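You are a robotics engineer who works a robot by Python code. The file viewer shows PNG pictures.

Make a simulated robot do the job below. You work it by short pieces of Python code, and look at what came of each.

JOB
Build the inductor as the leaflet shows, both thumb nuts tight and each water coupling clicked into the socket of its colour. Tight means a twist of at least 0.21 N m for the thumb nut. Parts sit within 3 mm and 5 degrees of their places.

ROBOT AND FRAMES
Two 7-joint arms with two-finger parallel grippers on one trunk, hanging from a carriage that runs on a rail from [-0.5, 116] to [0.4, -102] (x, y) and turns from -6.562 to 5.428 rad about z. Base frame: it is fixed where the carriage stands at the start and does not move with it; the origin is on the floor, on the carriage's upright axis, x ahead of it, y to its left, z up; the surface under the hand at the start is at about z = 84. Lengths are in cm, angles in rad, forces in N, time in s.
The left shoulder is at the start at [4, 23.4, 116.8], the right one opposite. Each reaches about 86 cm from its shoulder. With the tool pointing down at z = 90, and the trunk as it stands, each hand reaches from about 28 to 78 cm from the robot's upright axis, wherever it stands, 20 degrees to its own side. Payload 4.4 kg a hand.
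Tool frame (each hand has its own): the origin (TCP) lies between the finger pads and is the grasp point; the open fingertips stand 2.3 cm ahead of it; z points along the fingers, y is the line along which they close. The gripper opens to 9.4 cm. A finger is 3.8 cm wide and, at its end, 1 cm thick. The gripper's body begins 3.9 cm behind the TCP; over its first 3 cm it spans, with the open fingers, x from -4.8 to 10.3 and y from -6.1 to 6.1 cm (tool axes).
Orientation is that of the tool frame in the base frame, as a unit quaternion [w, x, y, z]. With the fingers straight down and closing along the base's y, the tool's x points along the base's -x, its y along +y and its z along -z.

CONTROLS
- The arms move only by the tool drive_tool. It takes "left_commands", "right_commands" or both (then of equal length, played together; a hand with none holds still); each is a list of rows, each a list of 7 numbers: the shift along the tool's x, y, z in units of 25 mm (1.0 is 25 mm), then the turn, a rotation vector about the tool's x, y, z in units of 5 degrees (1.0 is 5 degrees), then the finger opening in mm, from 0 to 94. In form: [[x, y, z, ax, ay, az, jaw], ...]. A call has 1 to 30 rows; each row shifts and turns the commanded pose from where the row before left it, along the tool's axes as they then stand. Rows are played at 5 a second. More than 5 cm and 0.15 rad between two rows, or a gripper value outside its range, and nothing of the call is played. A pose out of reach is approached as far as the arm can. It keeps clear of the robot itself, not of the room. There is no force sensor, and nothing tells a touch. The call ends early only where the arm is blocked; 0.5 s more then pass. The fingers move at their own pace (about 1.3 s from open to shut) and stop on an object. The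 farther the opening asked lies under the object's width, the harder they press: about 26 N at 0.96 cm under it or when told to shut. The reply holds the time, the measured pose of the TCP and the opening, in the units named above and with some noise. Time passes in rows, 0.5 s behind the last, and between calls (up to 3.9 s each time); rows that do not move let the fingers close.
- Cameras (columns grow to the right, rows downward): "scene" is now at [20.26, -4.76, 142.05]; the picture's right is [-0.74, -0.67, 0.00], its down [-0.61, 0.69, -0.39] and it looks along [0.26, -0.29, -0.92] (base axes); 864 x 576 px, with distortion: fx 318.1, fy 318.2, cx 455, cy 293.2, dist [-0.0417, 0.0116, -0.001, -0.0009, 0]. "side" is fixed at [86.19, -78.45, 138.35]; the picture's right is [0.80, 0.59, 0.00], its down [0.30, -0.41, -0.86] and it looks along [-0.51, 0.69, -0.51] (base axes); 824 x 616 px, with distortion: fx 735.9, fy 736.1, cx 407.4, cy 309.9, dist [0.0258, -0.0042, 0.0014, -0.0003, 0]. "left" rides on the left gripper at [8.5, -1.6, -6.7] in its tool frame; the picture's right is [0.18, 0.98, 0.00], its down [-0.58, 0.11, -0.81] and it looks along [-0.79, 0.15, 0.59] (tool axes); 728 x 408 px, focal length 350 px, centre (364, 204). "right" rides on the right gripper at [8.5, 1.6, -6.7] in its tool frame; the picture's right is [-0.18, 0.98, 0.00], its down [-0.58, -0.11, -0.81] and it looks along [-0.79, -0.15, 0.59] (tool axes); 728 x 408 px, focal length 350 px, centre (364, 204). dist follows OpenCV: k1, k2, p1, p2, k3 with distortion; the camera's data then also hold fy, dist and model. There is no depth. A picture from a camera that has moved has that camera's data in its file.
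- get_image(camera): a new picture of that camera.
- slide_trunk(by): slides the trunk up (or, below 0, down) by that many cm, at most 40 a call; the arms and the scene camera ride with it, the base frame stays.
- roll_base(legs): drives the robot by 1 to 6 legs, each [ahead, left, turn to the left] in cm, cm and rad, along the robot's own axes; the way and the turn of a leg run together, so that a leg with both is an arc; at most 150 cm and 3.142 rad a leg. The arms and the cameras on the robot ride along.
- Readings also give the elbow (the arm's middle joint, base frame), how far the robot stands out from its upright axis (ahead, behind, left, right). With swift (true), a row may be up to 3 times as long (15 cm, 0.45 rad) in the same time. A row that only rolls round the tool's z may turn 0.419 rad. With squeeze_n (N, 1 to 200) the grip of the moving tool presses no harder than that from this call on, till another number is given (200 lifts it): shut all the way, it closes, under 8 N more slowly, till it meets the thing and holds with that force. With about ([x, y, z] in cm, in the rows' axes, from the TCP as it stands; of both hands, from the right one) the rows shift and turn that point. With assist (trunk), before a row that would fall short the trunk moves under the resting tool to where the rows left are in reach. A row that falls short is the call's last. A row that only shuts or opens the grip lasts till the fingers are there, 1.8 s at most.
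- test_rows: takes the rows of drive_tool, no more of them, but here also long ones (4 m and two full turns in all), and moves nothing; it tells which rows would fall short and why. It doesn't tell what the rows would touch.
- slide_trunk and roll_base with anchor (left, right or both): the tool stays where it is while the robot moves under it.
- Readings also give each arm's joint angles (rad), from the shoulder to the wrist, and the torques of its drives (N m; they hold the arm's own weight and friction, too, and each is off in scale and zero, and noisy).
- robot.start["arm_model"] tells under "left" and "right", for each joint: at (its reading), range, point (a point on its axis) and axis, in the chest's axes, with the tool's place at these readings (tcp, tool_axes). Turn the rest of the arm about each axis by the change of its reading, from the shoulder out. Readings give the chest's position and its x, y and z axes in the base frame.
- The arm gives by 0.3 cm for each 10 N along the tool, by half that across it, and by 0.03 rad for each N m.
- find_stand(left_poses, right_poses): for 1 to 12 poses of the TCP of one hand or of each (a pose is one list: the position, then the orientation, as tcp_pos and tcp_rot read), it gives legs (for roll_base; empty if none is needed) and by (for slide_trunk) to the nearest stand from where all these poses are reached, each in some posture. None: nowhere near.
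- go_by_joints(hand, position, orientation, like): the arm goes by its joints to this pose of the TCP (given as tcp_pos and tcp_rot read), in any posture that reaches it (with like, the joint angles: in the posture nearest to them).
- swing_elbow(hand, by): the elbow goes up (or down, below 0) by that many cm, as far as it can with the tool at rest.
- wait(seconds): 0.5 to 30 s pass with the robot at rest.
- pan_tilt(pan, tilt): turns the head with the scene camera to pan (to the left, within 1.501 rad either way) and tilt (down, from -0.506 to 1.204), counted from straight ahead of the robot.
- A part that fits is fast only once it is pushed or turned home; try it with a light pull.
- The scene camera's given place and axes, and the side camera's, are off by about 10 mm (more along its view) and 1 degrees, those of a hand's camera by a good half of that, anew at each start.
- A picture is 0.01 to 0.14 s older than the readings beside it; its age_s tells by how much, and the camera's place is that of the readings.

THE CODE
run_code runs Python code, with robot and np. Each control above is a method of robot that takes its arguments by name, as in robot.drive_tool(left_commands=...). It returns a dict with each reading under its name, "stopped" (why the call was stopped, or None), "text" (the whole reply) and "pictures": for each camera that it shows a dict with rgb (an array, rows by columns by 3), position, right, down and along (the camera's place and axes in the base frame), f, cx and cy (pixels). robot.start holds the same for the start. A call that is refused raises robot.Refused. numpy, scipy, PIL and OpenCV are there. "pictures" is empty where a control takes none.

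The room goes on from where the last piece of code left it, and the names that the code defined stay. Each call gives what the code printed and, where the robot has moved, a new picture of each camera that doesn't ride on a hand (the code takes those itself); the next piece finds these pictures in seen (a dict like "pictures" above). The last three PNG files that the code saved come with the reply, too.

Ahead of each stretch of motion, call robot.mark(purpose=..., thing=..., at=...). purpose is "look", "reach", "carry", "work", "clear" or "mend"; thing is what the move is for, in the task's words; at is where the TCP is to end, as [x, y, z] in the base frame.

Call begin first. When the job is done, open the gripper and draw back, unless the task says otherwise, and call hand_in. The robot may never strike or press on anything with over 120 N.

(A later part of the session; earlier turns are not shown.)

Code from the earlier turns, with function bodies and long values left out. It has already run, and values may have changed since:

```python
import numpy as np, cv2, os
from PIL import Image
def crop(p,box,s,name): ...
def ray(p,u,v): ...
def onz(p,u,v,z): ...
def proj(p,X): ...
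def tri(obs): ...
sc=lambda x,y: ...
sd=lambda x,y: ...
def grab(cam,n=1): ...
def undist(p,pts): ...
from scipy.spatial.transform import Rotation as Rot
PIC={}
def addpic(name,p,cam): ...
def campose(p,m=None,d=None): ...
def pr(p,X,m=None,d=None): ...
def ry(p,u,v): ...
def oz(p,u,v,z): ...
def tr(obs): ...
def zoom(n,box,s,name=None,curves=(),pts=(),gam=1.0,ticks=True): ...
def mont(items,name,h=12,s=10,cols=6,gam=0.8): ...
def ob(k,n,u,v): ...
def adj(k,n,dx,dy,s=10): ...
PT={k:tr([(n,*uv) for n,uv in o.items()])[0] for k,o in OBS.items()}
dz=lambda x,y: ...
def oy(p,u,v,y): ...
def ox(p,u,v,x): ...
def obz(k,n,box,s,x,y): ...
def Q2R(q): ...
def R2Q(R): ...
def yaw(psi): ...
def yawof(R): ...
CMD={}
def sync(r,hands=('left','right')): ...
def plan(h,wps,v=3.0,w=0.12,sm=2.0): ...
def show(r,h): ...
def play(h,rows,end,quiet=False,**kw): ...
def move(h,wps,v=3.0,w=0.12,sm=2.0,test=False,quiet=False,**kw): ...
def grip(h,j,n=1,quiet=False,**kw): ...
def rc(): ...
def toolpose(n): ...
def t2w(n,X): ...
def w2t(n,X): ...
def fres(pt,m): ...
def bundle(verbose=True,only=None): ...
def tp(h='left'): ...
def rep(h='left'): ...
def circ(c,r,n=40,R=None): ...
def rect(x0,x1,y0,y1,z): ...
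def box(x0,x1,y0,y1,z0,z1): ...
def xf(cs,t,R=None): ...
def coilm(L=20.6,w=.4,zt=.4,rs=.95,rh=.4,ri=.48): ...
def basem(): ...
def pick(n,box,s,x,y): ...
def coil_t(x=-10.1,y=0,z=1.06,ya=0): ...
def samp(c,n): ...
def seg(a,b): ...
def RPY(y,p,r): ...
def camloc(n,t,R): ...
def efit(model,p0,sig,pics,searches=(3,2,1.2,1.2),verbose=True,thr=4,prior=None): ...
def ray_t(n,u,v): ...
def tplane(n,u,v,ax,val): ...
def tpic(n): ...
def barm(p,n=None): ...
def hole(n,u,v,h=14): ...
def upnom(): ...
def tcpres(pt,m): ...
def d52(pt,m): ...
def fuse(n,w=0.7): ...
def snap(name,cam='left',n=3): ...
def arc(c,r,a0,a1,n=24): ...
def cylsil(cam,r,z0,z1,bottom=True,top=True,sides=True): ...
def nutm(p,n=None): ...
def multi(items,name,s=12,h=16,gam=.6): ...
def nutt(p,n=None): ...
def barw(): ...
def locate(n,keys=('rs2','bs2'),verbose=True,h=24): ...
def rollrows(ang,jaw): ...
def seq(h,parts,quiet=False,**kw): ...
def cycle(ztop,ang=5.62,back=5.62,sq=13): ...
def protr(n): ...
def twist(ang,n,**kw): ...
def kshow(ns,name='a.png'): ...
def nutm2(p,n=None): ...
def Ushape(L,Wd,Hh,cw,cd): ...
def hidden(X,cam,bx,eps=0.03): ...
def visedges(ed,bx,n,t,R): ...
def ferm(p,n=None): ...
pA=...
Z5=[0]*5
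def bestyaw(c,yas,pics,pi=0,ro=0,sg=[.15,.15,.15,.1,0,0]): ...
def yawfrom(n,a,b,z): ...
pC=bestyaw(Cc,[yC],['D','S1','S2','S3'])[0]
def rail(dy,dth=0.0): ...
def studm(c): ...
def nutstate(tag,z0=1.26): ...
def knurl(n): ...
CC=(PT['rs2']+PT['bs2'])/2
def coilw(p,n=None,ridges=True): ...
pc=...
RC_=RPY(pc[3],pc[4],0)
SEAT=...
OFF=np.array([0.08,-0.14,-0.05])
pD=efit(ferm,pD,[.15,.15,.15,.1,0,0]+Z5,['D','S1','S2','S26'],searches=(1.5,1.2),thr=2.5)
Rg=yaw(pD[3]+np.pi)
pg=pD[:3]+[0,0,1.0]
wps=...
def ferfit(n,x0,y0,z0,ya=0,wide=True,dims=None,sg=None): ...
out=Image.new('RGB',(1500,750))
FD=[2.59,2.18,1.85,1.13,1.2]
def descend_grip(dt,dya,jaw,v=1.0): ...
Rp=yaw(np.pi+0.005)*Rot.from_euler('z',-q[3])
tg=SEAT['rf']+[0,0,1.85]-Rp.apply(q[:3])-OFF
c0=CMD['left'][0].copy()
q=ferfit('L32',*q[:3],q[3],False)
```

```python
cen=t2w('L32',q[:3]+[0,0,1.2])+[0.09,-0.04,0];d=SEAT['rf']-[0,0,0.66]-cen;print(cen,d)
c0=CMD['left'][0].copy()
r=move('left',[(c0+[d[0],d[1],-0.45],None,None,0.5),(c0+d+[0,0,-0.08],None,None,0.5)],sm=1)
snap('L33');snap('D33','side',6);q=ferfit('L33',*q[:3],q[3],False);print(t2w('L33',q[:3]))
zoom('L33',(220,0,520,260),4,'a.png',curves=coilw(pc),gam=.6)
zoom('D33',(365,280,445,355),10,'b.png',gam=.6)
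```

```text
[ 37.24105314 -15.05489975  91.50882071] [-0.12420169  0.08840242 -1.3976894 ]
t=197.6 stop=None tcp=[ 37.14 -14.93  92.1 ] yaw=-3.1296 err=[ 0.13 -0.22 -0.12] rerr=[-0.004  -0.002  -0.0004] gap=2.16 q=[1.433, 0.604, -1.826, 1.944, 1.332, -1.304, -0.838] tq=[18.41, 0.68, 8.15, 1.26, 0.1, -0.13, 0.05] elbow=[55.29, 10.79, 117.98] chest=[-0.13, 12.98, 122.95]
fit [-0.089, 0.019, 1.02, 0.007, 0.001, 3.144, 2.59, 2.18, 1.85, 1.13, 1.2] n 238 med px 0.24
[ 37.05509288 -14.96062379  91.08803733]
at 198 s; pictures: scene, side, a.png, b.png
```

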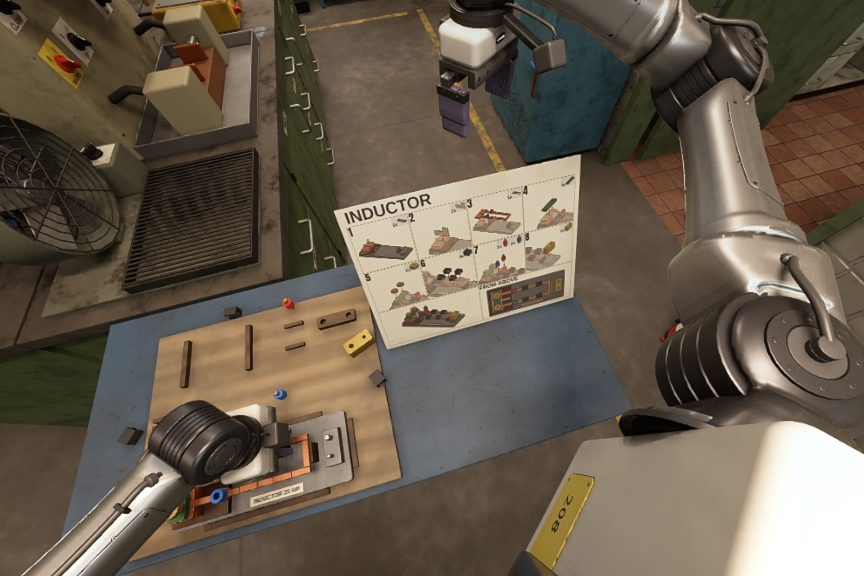

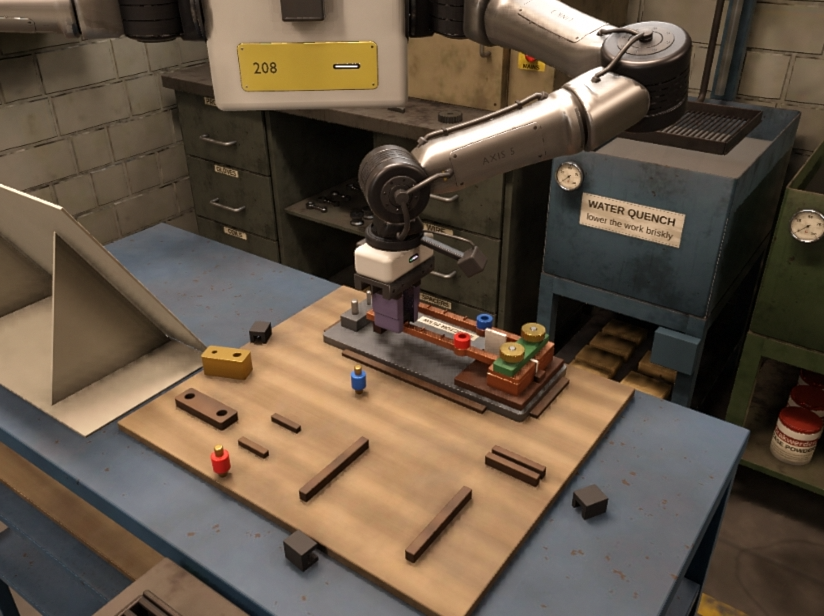

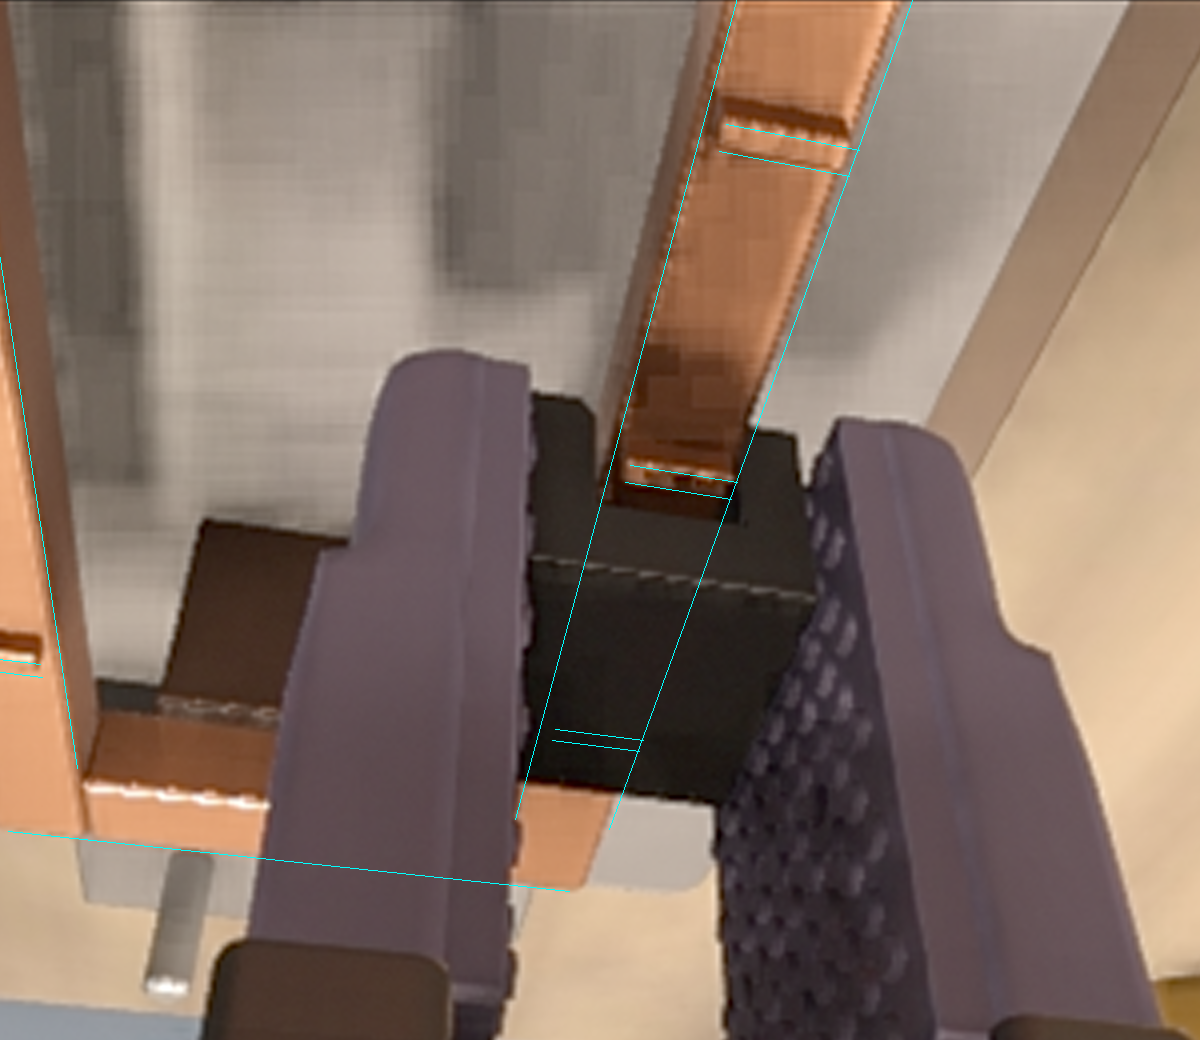

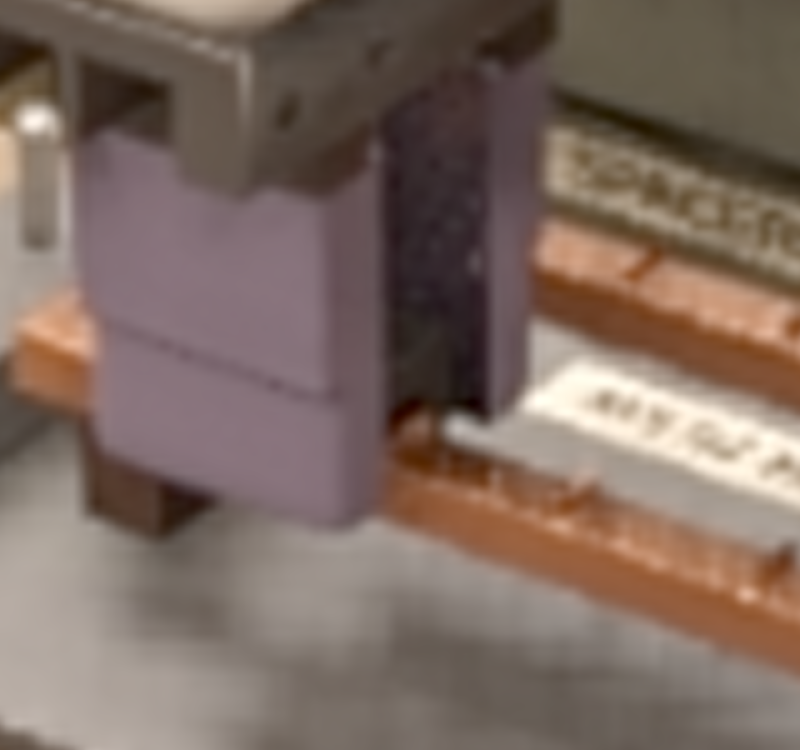

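```python
print(CMD['left'][0],yawof(CMD['left'][1]),CMD['left'][2],OFF)
print({k:np.round(v,2) for k,v in PT.items()})
print(SEAT,pA,pC,pD,q,pc)
print(list(PIC.keys()))
```

```text
[ 37.00604301 -14.71392156  92.22365973] -3.12917622079155 0 [ 0.08 -0.14 -0.05]
{'blue plug top': array([ 38.46, -24.32,  88.8 ]), 'red plug top': array([ 35.91, -43.42,  88.81]), 'nut1': array([ 29.93, -44.17,  86.47]), 'redsock': array([ 54.97, -38.91,  88.5 ]), 'bluesock': array([ 54.95, -33.7 ,  88.51]), 'holeR': array([ 61.69, -38.88,  86.89]), 'holeB': array([ 61.66, -33.69,  86.89]), 'g1': array([ 40.21, -49.64,  85.21]), 'g2': array([ 41.2 , -44.6 ,  86.02]), 'br1': array([ 29.21, -37.48,  86.27]), 'br2': array([ 23.74, -37.5 ,  86.27]), 'y1': array([ 23.66, -29.82,  87.82]), 'y2': array([ 20.88, -30.99,  87.82]), 'stud1': array([ 53.56, -14.89,  92.19]), 'stud2': array([53.55, -9.69, 92.19]), 'pinbig': array([ 29.4 , -13.94,  89.97]), 'pinsm': array([ 29.37, -10.93,  89.98]), 'insA': array([ 56.63, -25.29,  89.47]), 'insB': array([ 59.31, -25.25,  89.5 ]), 'insC': array([ 59.42, -25.27,  87.45]), 'insD': array([ 63.63, -25.26,  87.48]), 'fing': array([ 1.86,  2.29, -2.85,  0.1 ]), 'b1mm': array([ 51.64, -16.89,  89.01]), 'b1pm': array([ 55.61, -16.84,  89.01]), 'b2mp': array([51.57, -7.7 , 89.08]), 'b1mm0': array([ 51.64, -16.86,  87.29]), 'stopA': array([ 48.47, -13.04,  88.09]), 'stopB': array([ 48.46, -11.52,  88.04]), 'b1mp': array([ 51.63, -12.5 ,  89.05]), 'rs2': array([ 46.91, -14.92,  91.31]), 'bs2': array([46.88, -9.71, 91.31]), 'barF': array([ 53.67, -14.96,  93.54]), 'barN': array([53.65, -9.76, 93.57]), 'legend': array([51.93, -9.23, 90.09]), 'tabA': array([ 48.65, -12.35,  91.69])}
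{'rf': array([ 37.11685145, -14.96649733,  90.77113131]), 'rn': array([ 42.61790564, -14.93825346,  90.76911392]), 'bf': array([37.09015363, -9.76656586, 90.77113131]), 'bn': array([42.59120782, -9.738322  , 90.76911392])} [ 68.24905393 -24.74154835  85.79415731   1.05072975   0.
   0.           2.57085224   2.1745731    1.84478161   1.17356741
   1.17439607] [ 19.94930174 -22.47989079  86.89776244  -1.10227878   0.
   0.           2.58         2.18         1.85         1.17
   1.17      ] [ 15.2407724  -15.26285132  85.71153761  -0.69978016   0.
   0.           2.58         2.18         1.85         1.17
   1.17      ] [-8.87464372e-02  1.85463188e-02  1.02021691e+00  7.06218547e-03
  1.43790639e-03  3.14386267e+00  2.59000000e+00  2.18000000e+00
  1.85000000e+00  1.13000000e+00  1.20000000e+00] [ 4.68935775e+01 -1.23162668e+01  9.00875410e+01  5.13421846e-03
  3.66723913e-04  4.80340432e-01 -2.81435993e+00 -5.76429402e+00
 -8.28690957e+00 -1.12939985e+01  1.60430565e-01  2.86260227e-01
  1.42093320e+01]
['S1', 'S2', 'D', 'L1', 'L2', 'R1', 'L3', 'D3', 'S3', 'L4', 'L5', 'L6', 'D6', 'L7', 'D7', 'L8', 'D8', 'L9', 'D9', 'L10', 'L11', 'D11', 'L12', 'D12', 'L13', 'D13', 'L14', 'D14', 'L15', 'D15', 'L15t', 'L16', 'L16t', 'L17', 'D17', 'L17t', 'S17', 'L18', 'D18', 'L18t', 'L19', 'D19', 'L20', 'L20t', 'L21', 'D21', 'L21t', 'L22', 'L22t', 'L23', 'L23t', 'L24', 'L24t', 'L25', 'L25t', 'N1_0', 'N1_0t', 'N1_1', 'N1_1t', 'N1_2', 'N1_2t', 'Dn', 'N1_3', 'N1_3t', 'N1_4', 'N1_4t', 'N1_5', 'N1_5t', 'N1_6', 'N1_6t', 'N1_7', 'N1_7t', 'N1_8', 'N1_9', 'N1_8t', 'N1_9t', 'N1_10', 'N1_11', 'N1_12', 'N1_10t', 'N1_11t', 'N1_12t', 'N1_13', 'S26', 'D26', 'L26', 'L27', 'L27t', 'L28', 'L28t', 'L29', 'D29', 'L29t', 'N2_a', 'N2_at', 'N2_0', 'N2_0t', 'N2_1', 'N2_1t', 'N2_2', 'N2_2t', 'N2_3', 'N2_3t', 'N2_4a',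 'N2_4b', 'N2_4bt', 'N2_4at', 'N2_5', 'N2_5t', 'N2_6', 'N2_6t', 'N2_7', 'N2_7t', 'N2_8', 'N2_9', 'N2_10', 'N2_8t', 'N2_9t', 'N2_10t', 'L30', 'D30', 'L30t', 'L31', 'L31t', 'L32', 'D32', 'L32t', 'L33', 'D33', 'L33t']
at 198 s; pictures: none, as the robot has not moved
```

```python
c0=CMD['left'][0].copy()
robot.mark(purpose='carry',thing='black U block (ferrite) onto the red leg',at=[37.15,-14.95,91.78])
r=move('left',[(c0+[0.05,0,-0.42],None,None,0.8)],sm=1.0)
snap('L34');t=locate('L34');q=ferfit('L34',*q[:3],ya=q[3],wide=False);print(t2w('L34',q[:3]),OFF)
zoom('L34',(200,60,560,330),3,'a.png',curves=coilw(pc,'L34'),gam=0.6)
zoom('L34',(200,60,560,330),3,'b.png',gam=0.5)
```

```text
t=198.4 stop=None tcp=[ 37.11 -14.91  91.85] yaw=-3.1296 err=[ 0.05 -0.2   0.05] rerr=[-0.004  -0.002  -0.0004] gap=2.16 q=[1.426, 0.602, -1.829, 1.937, 1.326, -1.3, -0.84] tq=[18.71, 0.96, 8.13, 1.61, 0.22, 0.01, -0.01] elbow=[55.7, 10.72, 117.39] chest=[-0.13, 12.98, 122.95]
L34 used [] tool [ 37.11 -14.94  91.81] cmd [ 37.06 -14.71  91.8 ] diff [ 0.06 -0.22  0.01]
fit [-0.095, 0.019, 1.028, 0.006, -0.001, 3.144, 2.59, 2.18, 1.85, 1.13, 1.2] n 229 med px 0.26
[ 37.01961667 -14.96066084  90.78592041] [ 0.08 -0.14 -0.05]
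at 198 s; pictures: scene, side, a.png, b.png
```

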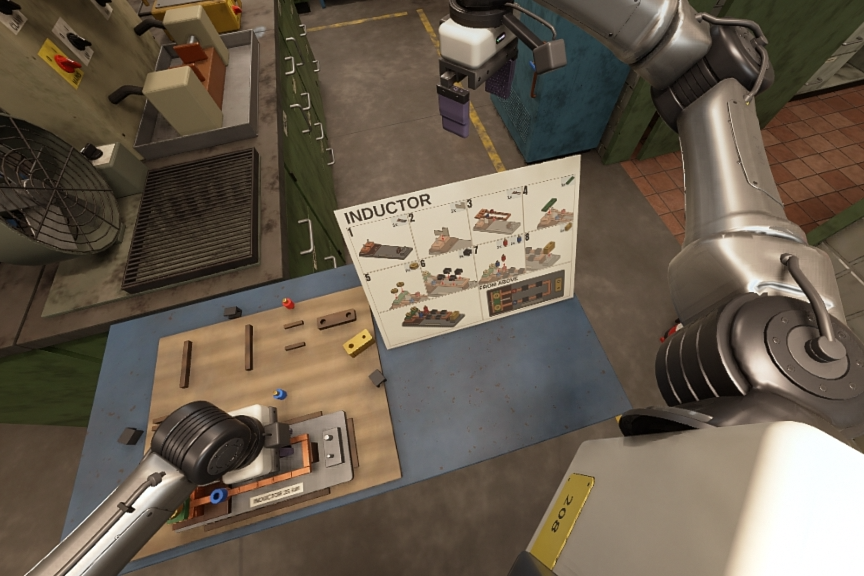

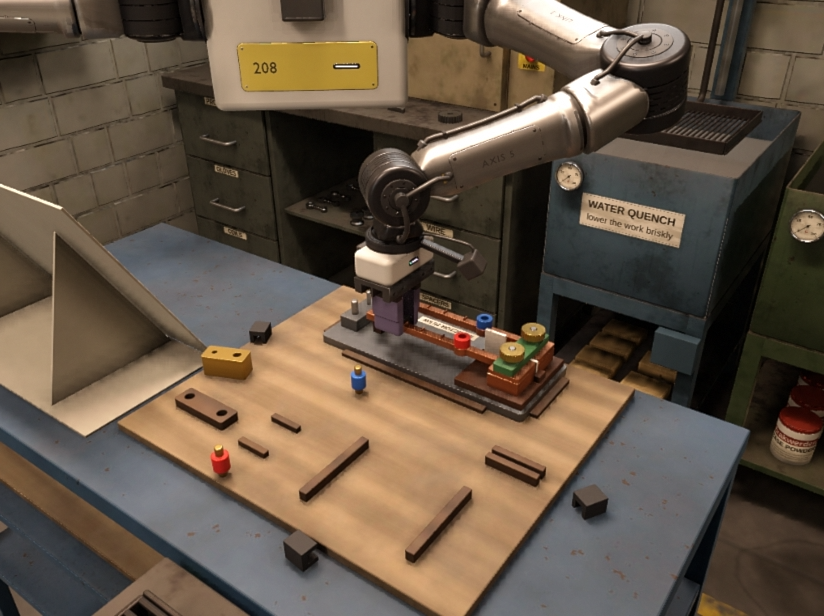

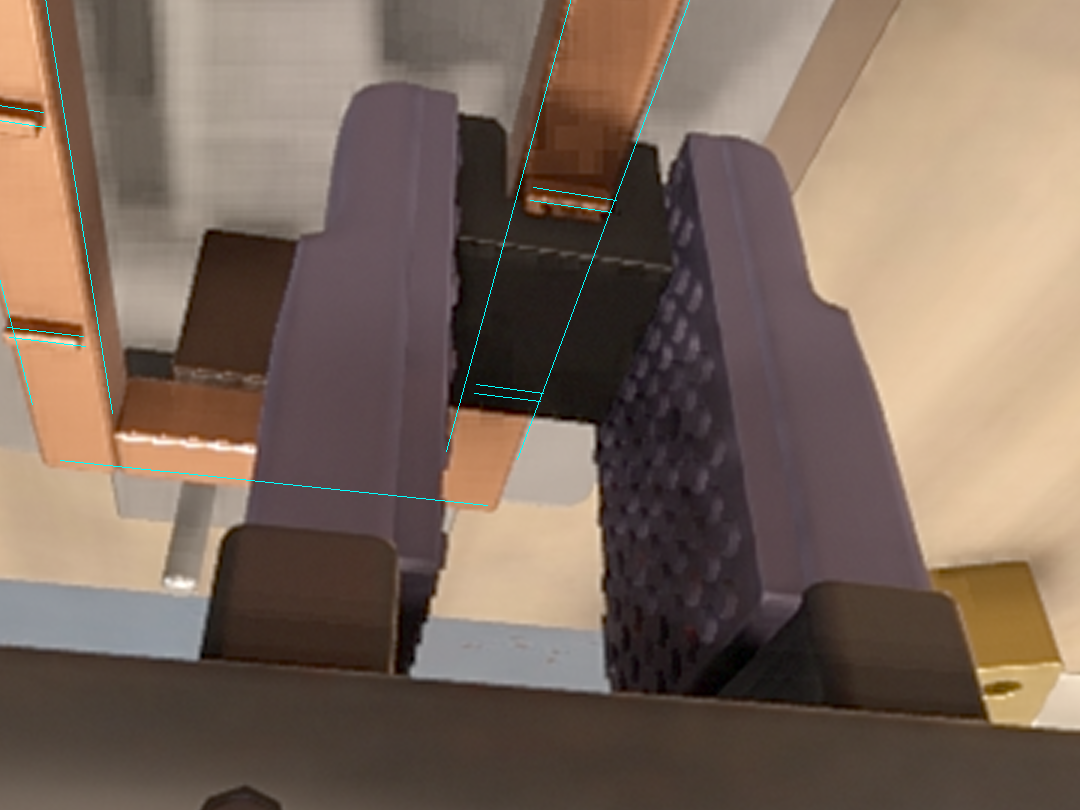

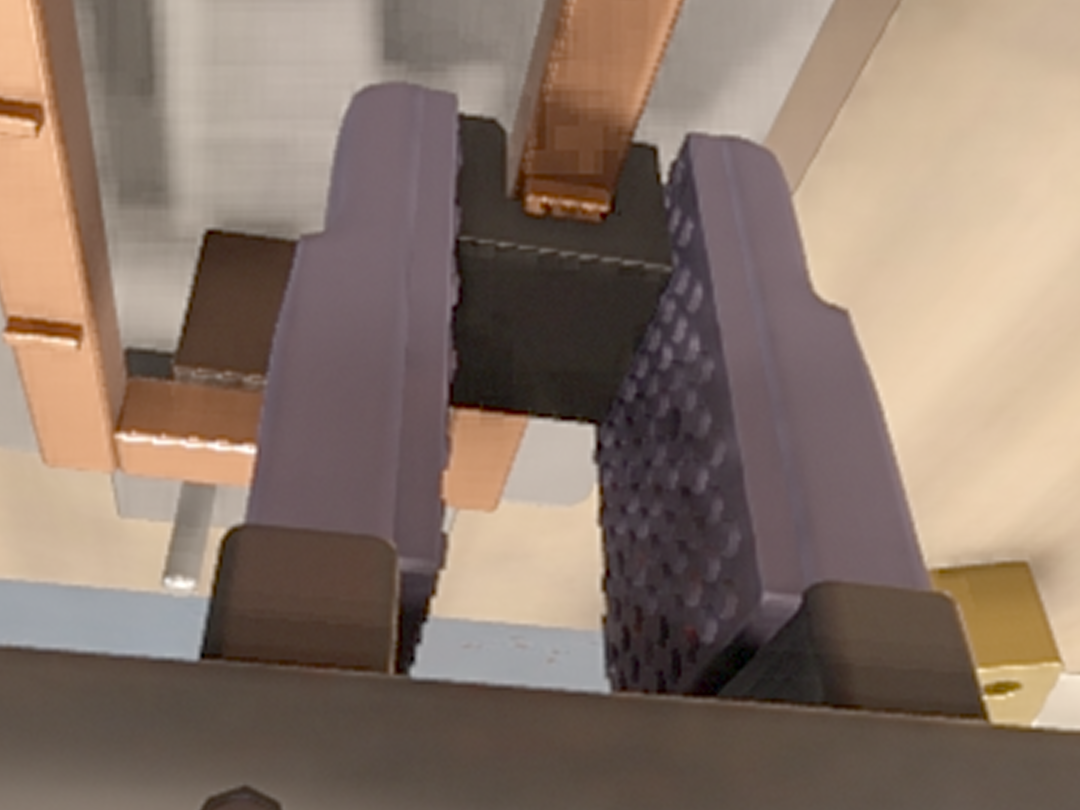

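```python
c0=CMD['left'][0].copy()
robot.mark(purpose='clear',thing='black U block (ferrite) on the red leg',at=[37.1,-14.9,95.8])
grip('left',36,quiet=True)
hov=pC[:3]+[0,0,1.0+2.2]
wps=[(c0+[0,0,3.6],None,36,2.0),(np.array([30,-17.5,96.0]),yaw(-3.55),36,3.0),(hov+[0,0,3.0]-OFF,yaw(pC[3]+np.pi),36,3.0),(hov-OFF,None,36,2.0)]
rows,end=plan('left',wps,w=0.14,sm=2)
t=robot.test_rows(left_commands=rows);print(len(rows),t['text'])
k=3
play('left',rows[:k],end,quiet=True) if False else None
robot.mark(purpose='reach',thing='second black U block (ferrite)',at=(pC[:3]+[0,0,1.0]).round(1).tolist())
r=play('left',rows,end)
snap('L35');q=ferfit('L35',*w2t('L35',pC[:3]));print(t2w('L35',q[:3]),pC[:3])
zoom('L35t',(200,60,560,330),3,'a.png',curves=ferm(q,'L35t'),gam=0.5)
zoom('L35',(0,0,728,408),1.5,'b.png')
```

```text
14 every row is in reach
t=202.4 stop=None tcp=[ 19.94 -22.51  90.21] yaw=2.0405 err=[ 0.07 -0.17  0.06] rerr=[ 0.0041 -0.0048  0.0012] gap=3.6 q=[1.414, 0.12, -1.871, 1.756, 1.353, -1.297, -1.646] tq=[18.73, -0.87, 8.16, 1.42, -0.13, 0.0, 0.03] elbow=[44.96, -4.0, 115.61] chest=[-0.1, 12.99, 122.81]
fit [-0.11, 0.023, 3.18, 0.005, -0.008, 3.146, 2.59, 2.18, 1.85, 1.13, 1.2] n 308 med px 0.2
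[ 19.89210338 -22.43497392  87.04279958] [ 19.94930174 -22.47989079  86.89776244]
at 202 s; pictures: scene, side, a.png, b.png
```

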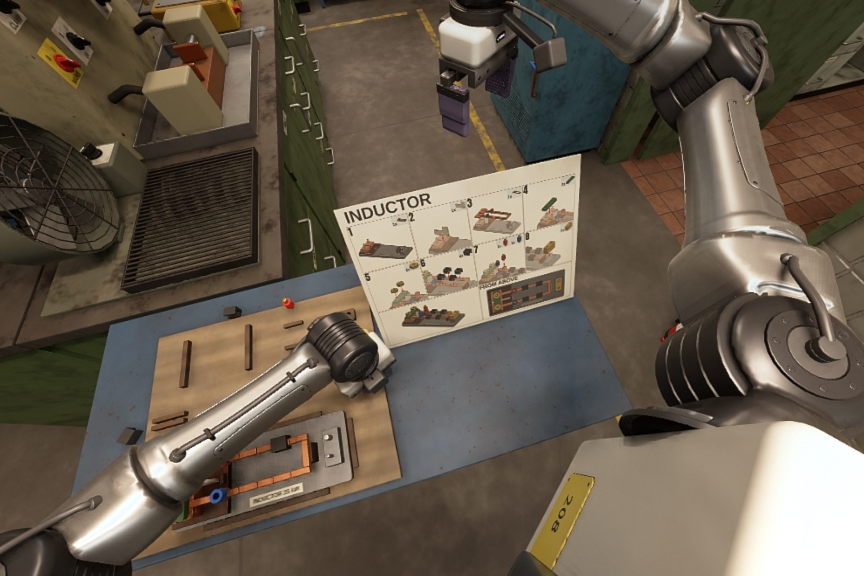

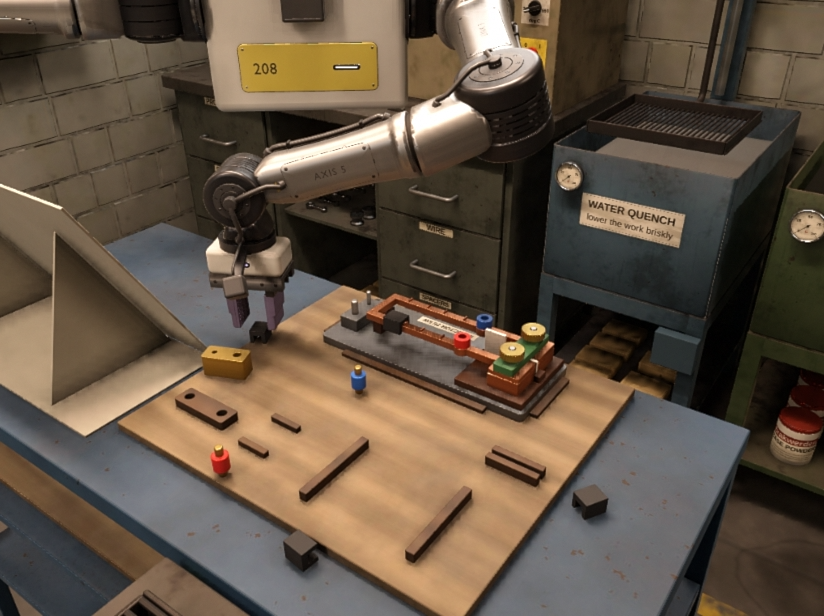

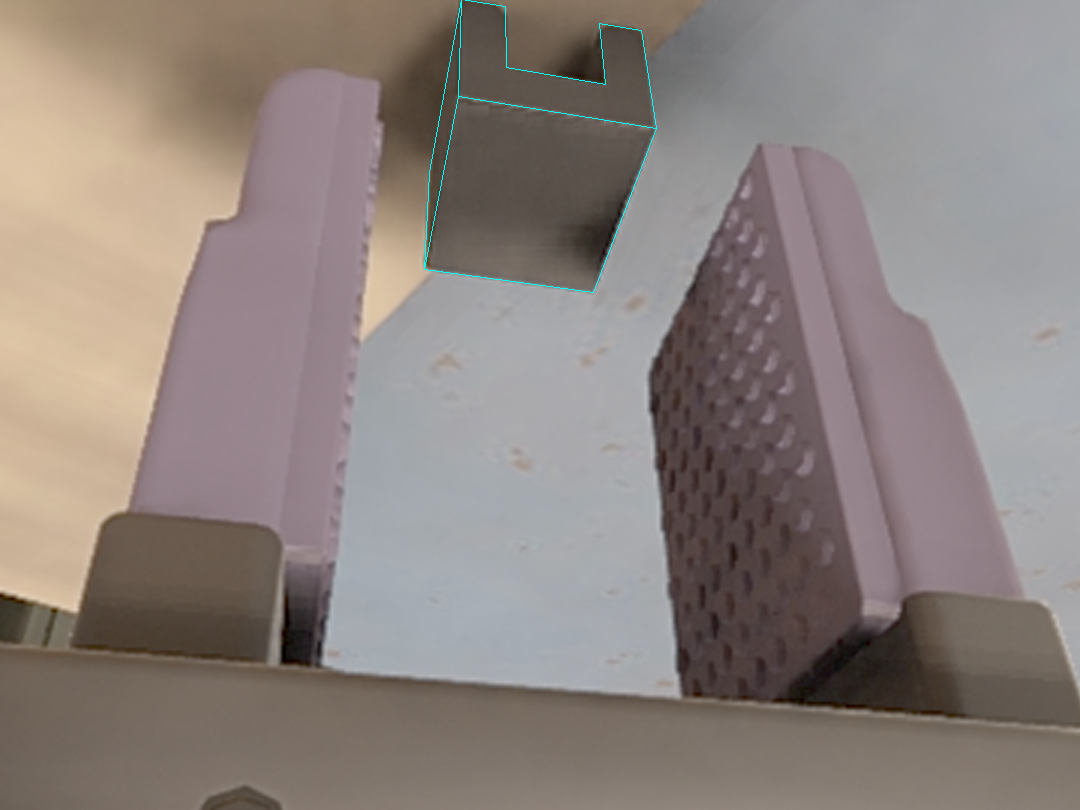

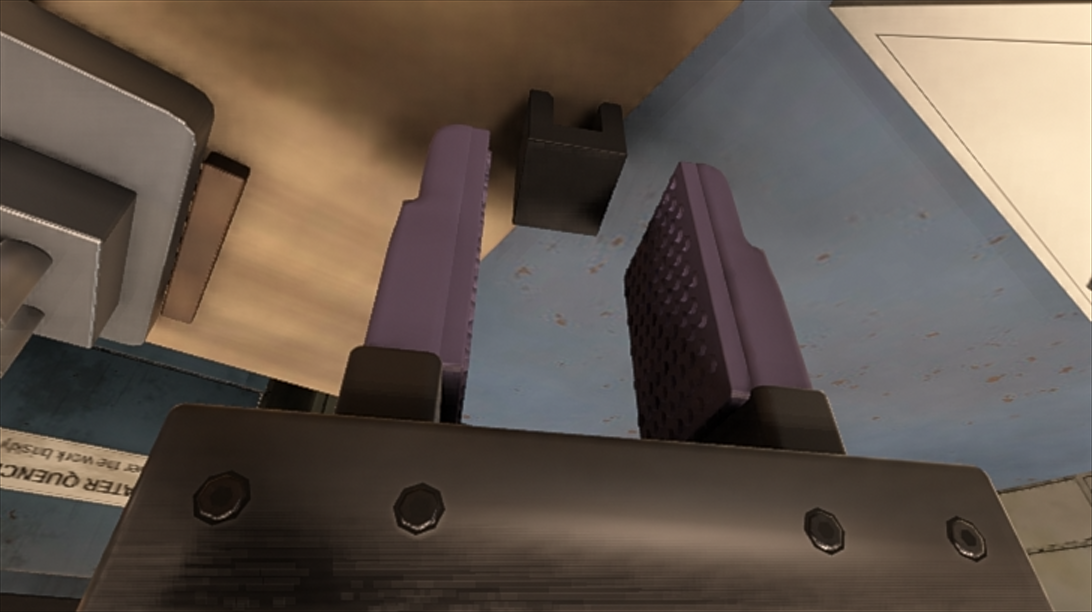

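```python
r=descend_grip([q[0],q[1],q[2]-1.0],q[3],36)
snap('L36');q=ferfit('L36',0,0,1.0);print(t2w('L36',q[:3]))
zoom('L36t',(200,60,560,330),3,'a.png',curves=ferm(q,'L36t'),gam=0.5)
```

```text
t=204.1 stop=None tcp=[ 19.83 -22.38  87.88] yaw=2.0333 err=[ 0.03 -0.13 -0.09] rerr=[ 0.0041 -0.0049 -0.0007] gap=2.14 q=[1.379, 0.113, -1.895, 1.728, 1.318, -1.272, -1.66] tq=[19.33, -0.78, 7.33, 1.39, 0.08, -0.08, -0.15] elbow=[44.5, -3.81, 114.98] chest=[-0.09, 13.0, 122.8]
fit [0.001, 0.023, 0.927, 0.003, -0.003, 3.143, 2.59, 2.18, 1.85, 1.13, 1.2] n 254 med px 0.28
[ 19.83349587 -22.40350261  86.96645759]
at 204 s; pictures: scene, side, a.png
```

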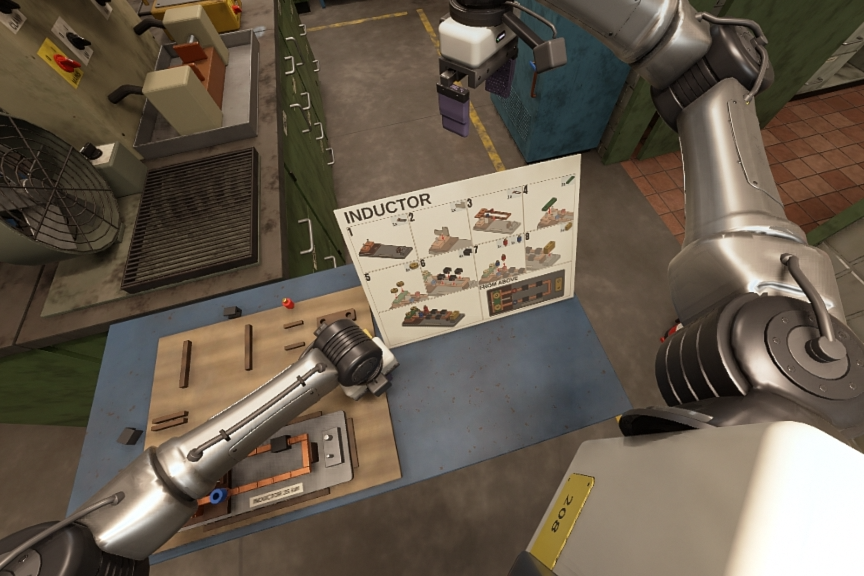

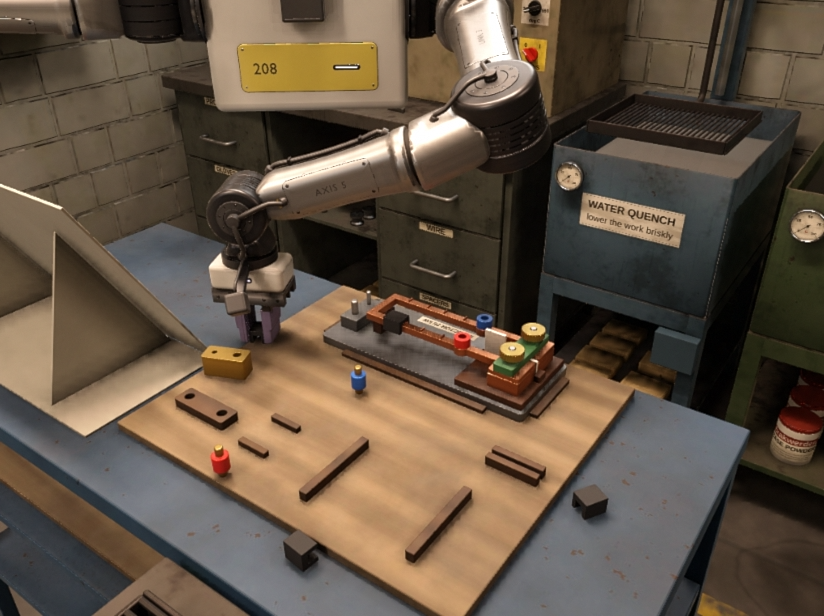

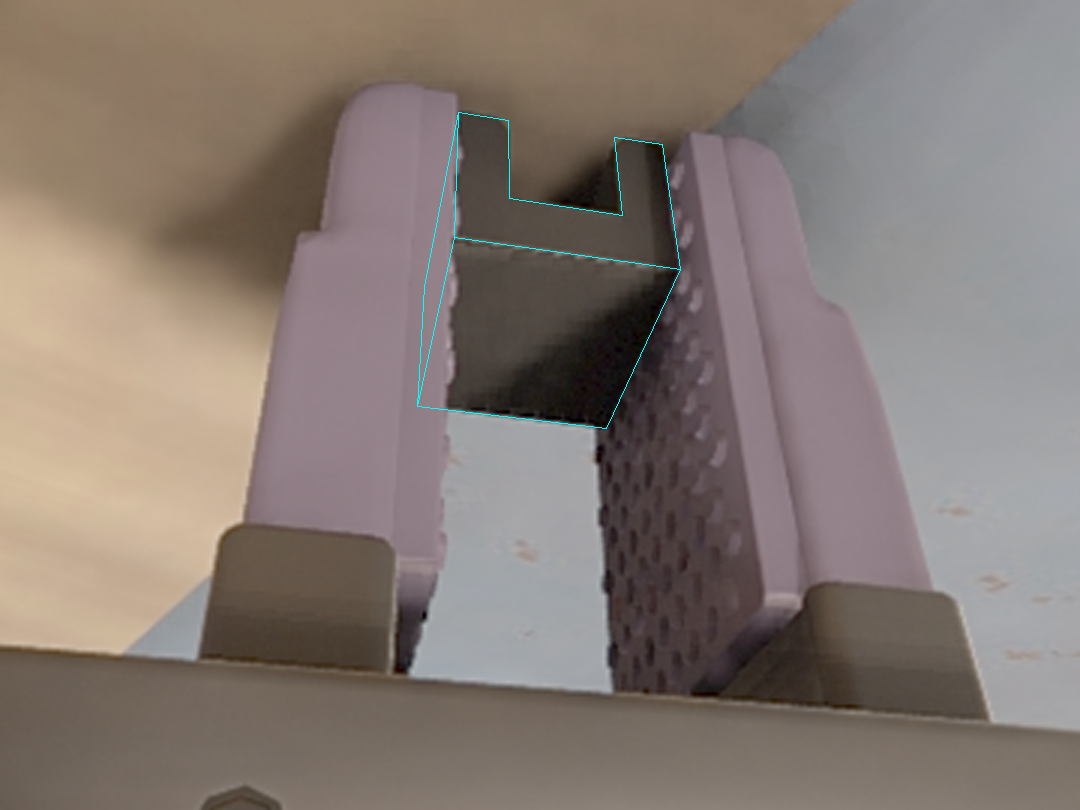

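```python
def seatpose(k,q,ps=np.pi,dz=1.85):
    Rp=yaw(ps+0.005)*Rot.from_euler('z',-q[3]);return SEAT[k]+[0,0,dz]-Rp.apply(q[:3]),Rp
OFF=np.array([0.06,-0.19,-0.03])
c0=CMD['left'][0].copy();tp,Rp=seatpose('rn',q)
robot.mark(purpose='carry',thing='second black U block (ferrite) onto the red leg',at=(tp-[0,0,1.85]).round(1).tolist())
r=move('left',[(c0+[0,0,2.0],None,None,1.5),(c0+[2.5,0.8,6.6],yaw(2.2),None,2.8),(tp+[-1.5,-0.5,1.9]-OFF,Rp,None,3.0),(tp+[0,0,1.0]-OFF,None,None,1.5),(tp-OFF,None,None,1.0)],w=0.14)
snap('L37');t=locate('L37');q=ferfit('L37',*q[:3],ya=q[3],wide=False);print(t2w('L37',q[:3]),SEAT['rn'])
zoom('L37',(200,0,560,270),3,'a.png',curves=coilw(pc,'L37'),gam=0.6)
zoom('L37',(0,0,728,408),1.5,'b.png',curves=coilw(pc,'L37'))
```

```text
t=207.6 stop=None tcp=[ 42.56 -14.71  93.56] yaw=-3.1356 err=[ 0.    0.01 -0.02] rerr=[-0.002  -0.006  -0.0022] gap=2.13 q=[1.478, 0.682, -1.822, 1.876, 1.396, -1.3, -1.0] tq=[19.31, -0.48, 7.59, 0.64, -0.07, 0.07, -0.01] elbow=[56.6, 13.15, 118.97] chest=[-0.04, 12.87, 122.6]
L37 used [] tool [ 42.57 -14.75  93.56] cmd [ 42.56 -14.72  93.58] diff [ 0.01 -0.03 -0.02]
fit [0.045, 0.026, 0.868, -0.008, 0.006, 3.14, 2.59, 2.18, 1.85, 1.13, 1.2] n 239 med px 0.28
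[ 42.61687947 -14.78057924  92.68809764] [ 42.61790564 -14.93825346  90.76911392]
at 208 s; pictures: scene, side, a.png, b.png
```

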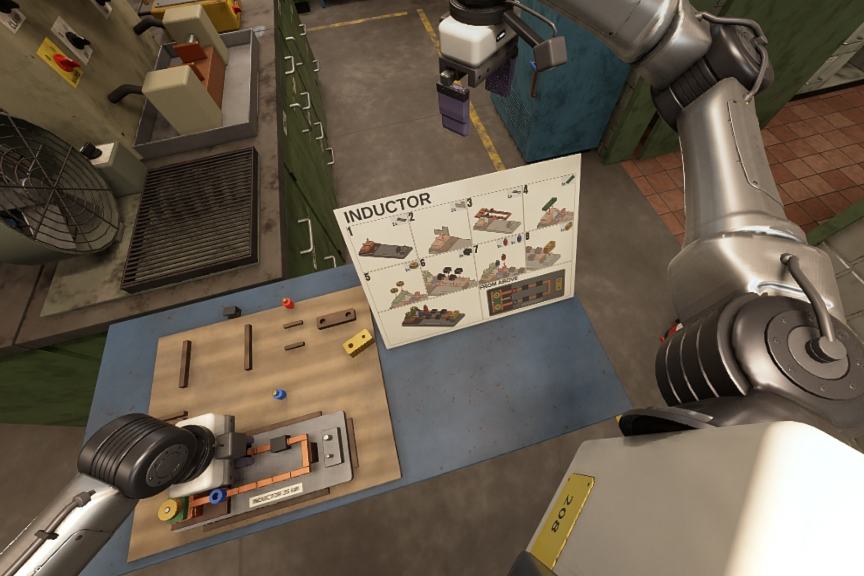

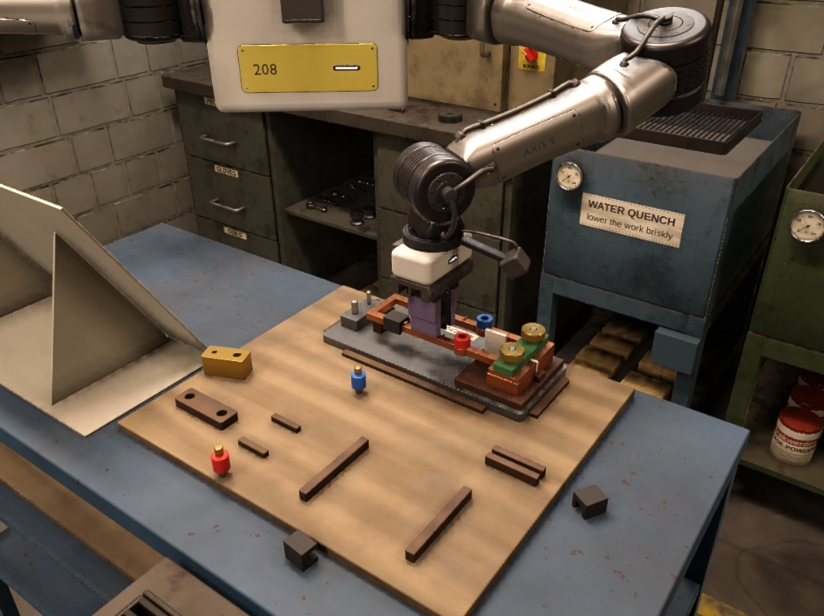

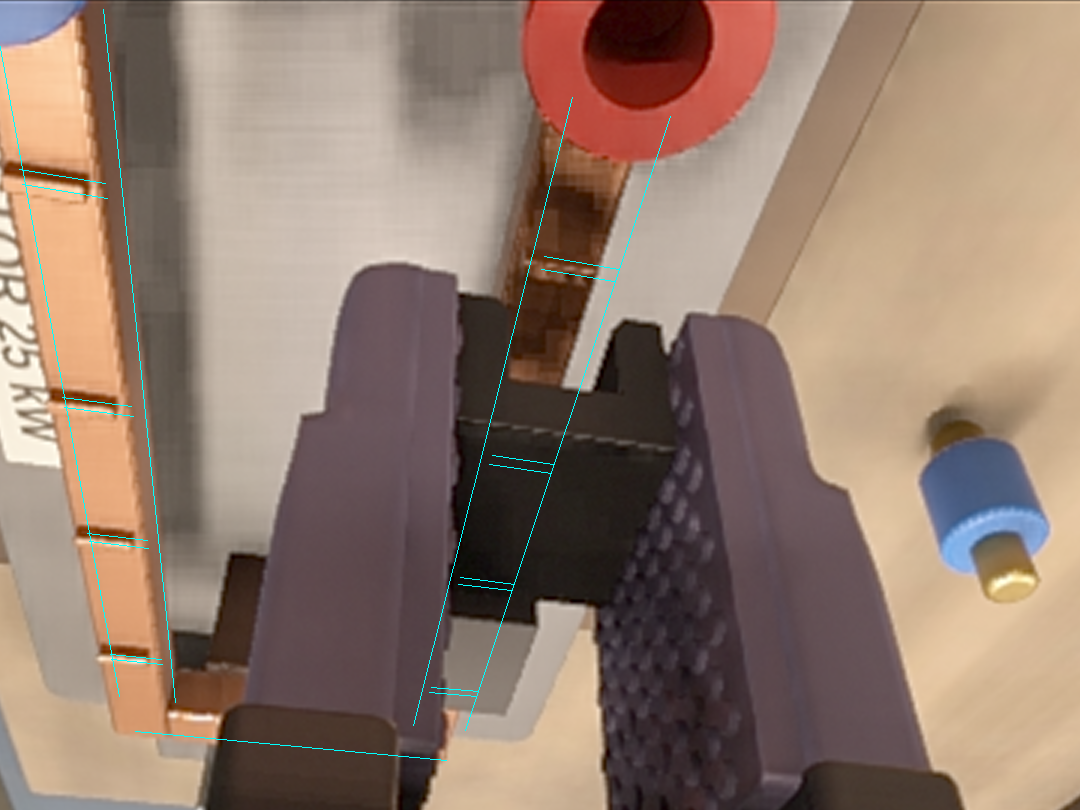

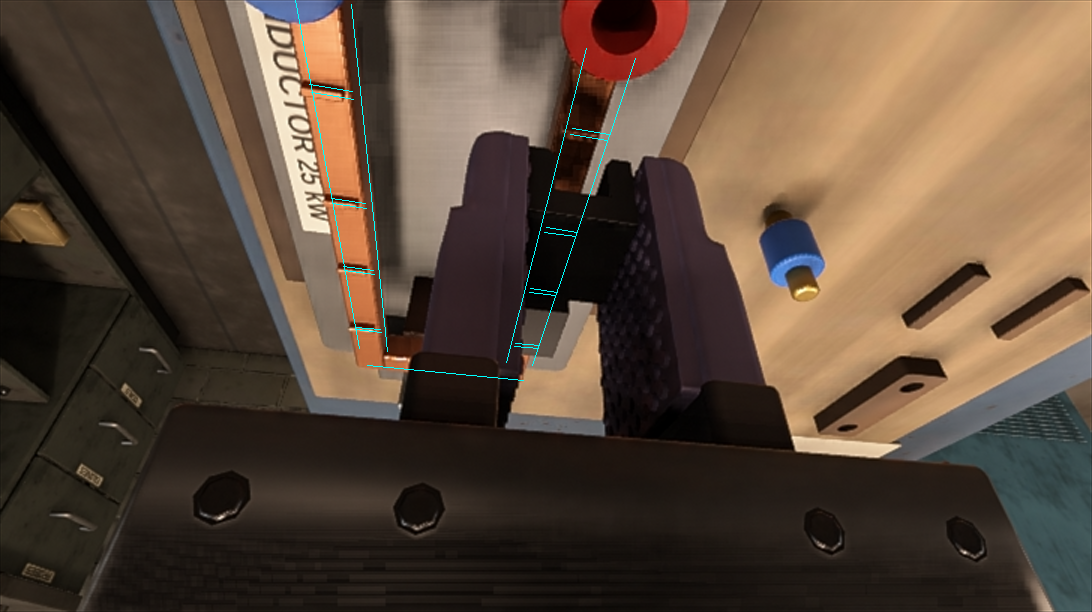

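```python
def polymask(n,polys):
    m=np.ones(PIC[n]['rgb'].shape[:2],np.uint8)
    for P in polys:cv2.fillPoly(m,[np.array(P,np.int32)],0)
    PIC[n]['mask']=m>0
HANDF=[[(305,82),(356,86),(356,94),(430,102),(468,104),(495,160),(530,255),(728,290),(728,408),(0,408),(0,260),(262,255),(280,180),(295,135)]]
def sockm(n):
    cs=[]
    for k in('rs2','bs2'):cs+=[circ(PT[k],0.48),circ(PT[k],1.0)]
    return cs
def shiftfit(n,curves,sig=(.3,.3,.1,.004),se=(8,5,2,1.2),c=(42,-12.3,90),p0=(0,0,0,0),thr=4):
    c=np.array(c,float)
    m=lambda p,nn:[Rot.from_euler('z',p[3]).apply(cc-c)+c+p[:3] for cc in curves]
    p=efit(m,list(p0),sig,[n],searches=se,thr=thr);return p,m(p,n)
polymask('L37',HANDF)
cs=coilw(pc,'L37')+sockm('L37')
p,cv=shiftfit('L37',cs,p0=(0,0.2,0,0))
print('block rel seat',t2w('L37',q[:3])-p[:3]-SEAT['rn'])
zoom('L37',(200,0,560,270),3,'a.png',curves=cv+[t2w('L37',c) for c in ferm(q,'L37t')],gam=0.6)
```

```text
fit [-0.062, 0.216, 0.024, 0.003] n 287 med px 0.3
block rel seat [ 0.0612361  -0.05822153  1.89529955]
at 208 s; pictures: a.png
```

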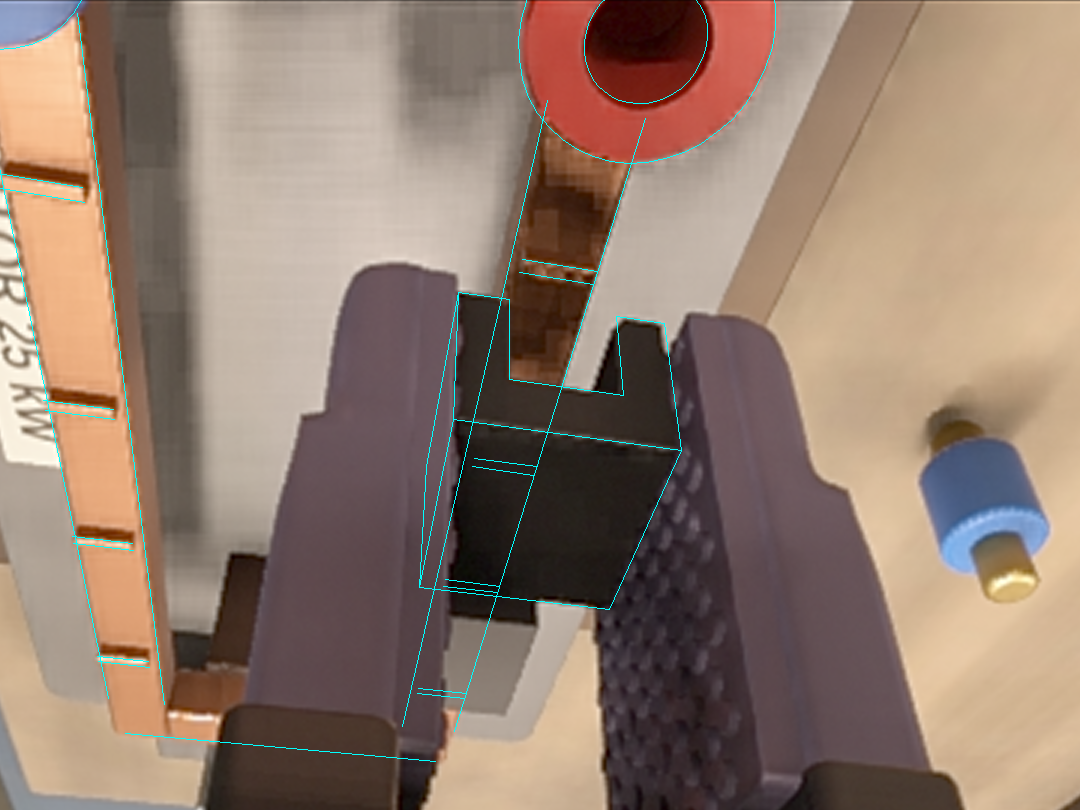

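```python
c0=CMD['left'][0].copy()
r=move('left',[(c0+[-0.03,0.05,-0.5],None,None,0.7),(c0+[-0.03,0.05,-1.92],None,None,0.6)],sm=1.2)
snap('L38');q=ferfit('L38',0,0.02,0.92,wide=False);polymask('L38',HANDF)
p,cv=shiftfit('L38',coilw(pc,'L38'),p0=p)
print('block rel seat',t2w('L38',q[:3])-p[:3]-SEAT['rn'])
zoom('L38',(200,0,560,270),3,'a.png',curves=cv,gam=0.6)
```

```text
t=208.8 stop=None tcp=[ 42.54 -14.89  91.66] yaw=-3.1356 err=[ 0.01 -0.22  0.  ] rerr=[-0.002  -0.006  -0.0022] gap=2.13 q=[1.445, 0.674, -1.833, 1.857, 1.367, -1.278, -1.0] tq=[18.86, -0.01, 7.74, 0.21, 0.12, -0.04, -0.14] elbow=[56.26, 13.33, 118.32] chest=[-0.04, 12.87, 122.6]
fit [0.036, 0.033, 0.887, -0.012, 0.001, 3.141, 2.59, 2.18, 1.85, 1.13, 1.2] n 233 med px 0.31
fit [0.183, 0.064, -0.018, 0.01] n 161 med px 0.26
block rel seat [-0.18387127 -0.05445672  0.03280256]
at 209 s; pictures: scene, side, a.png
```

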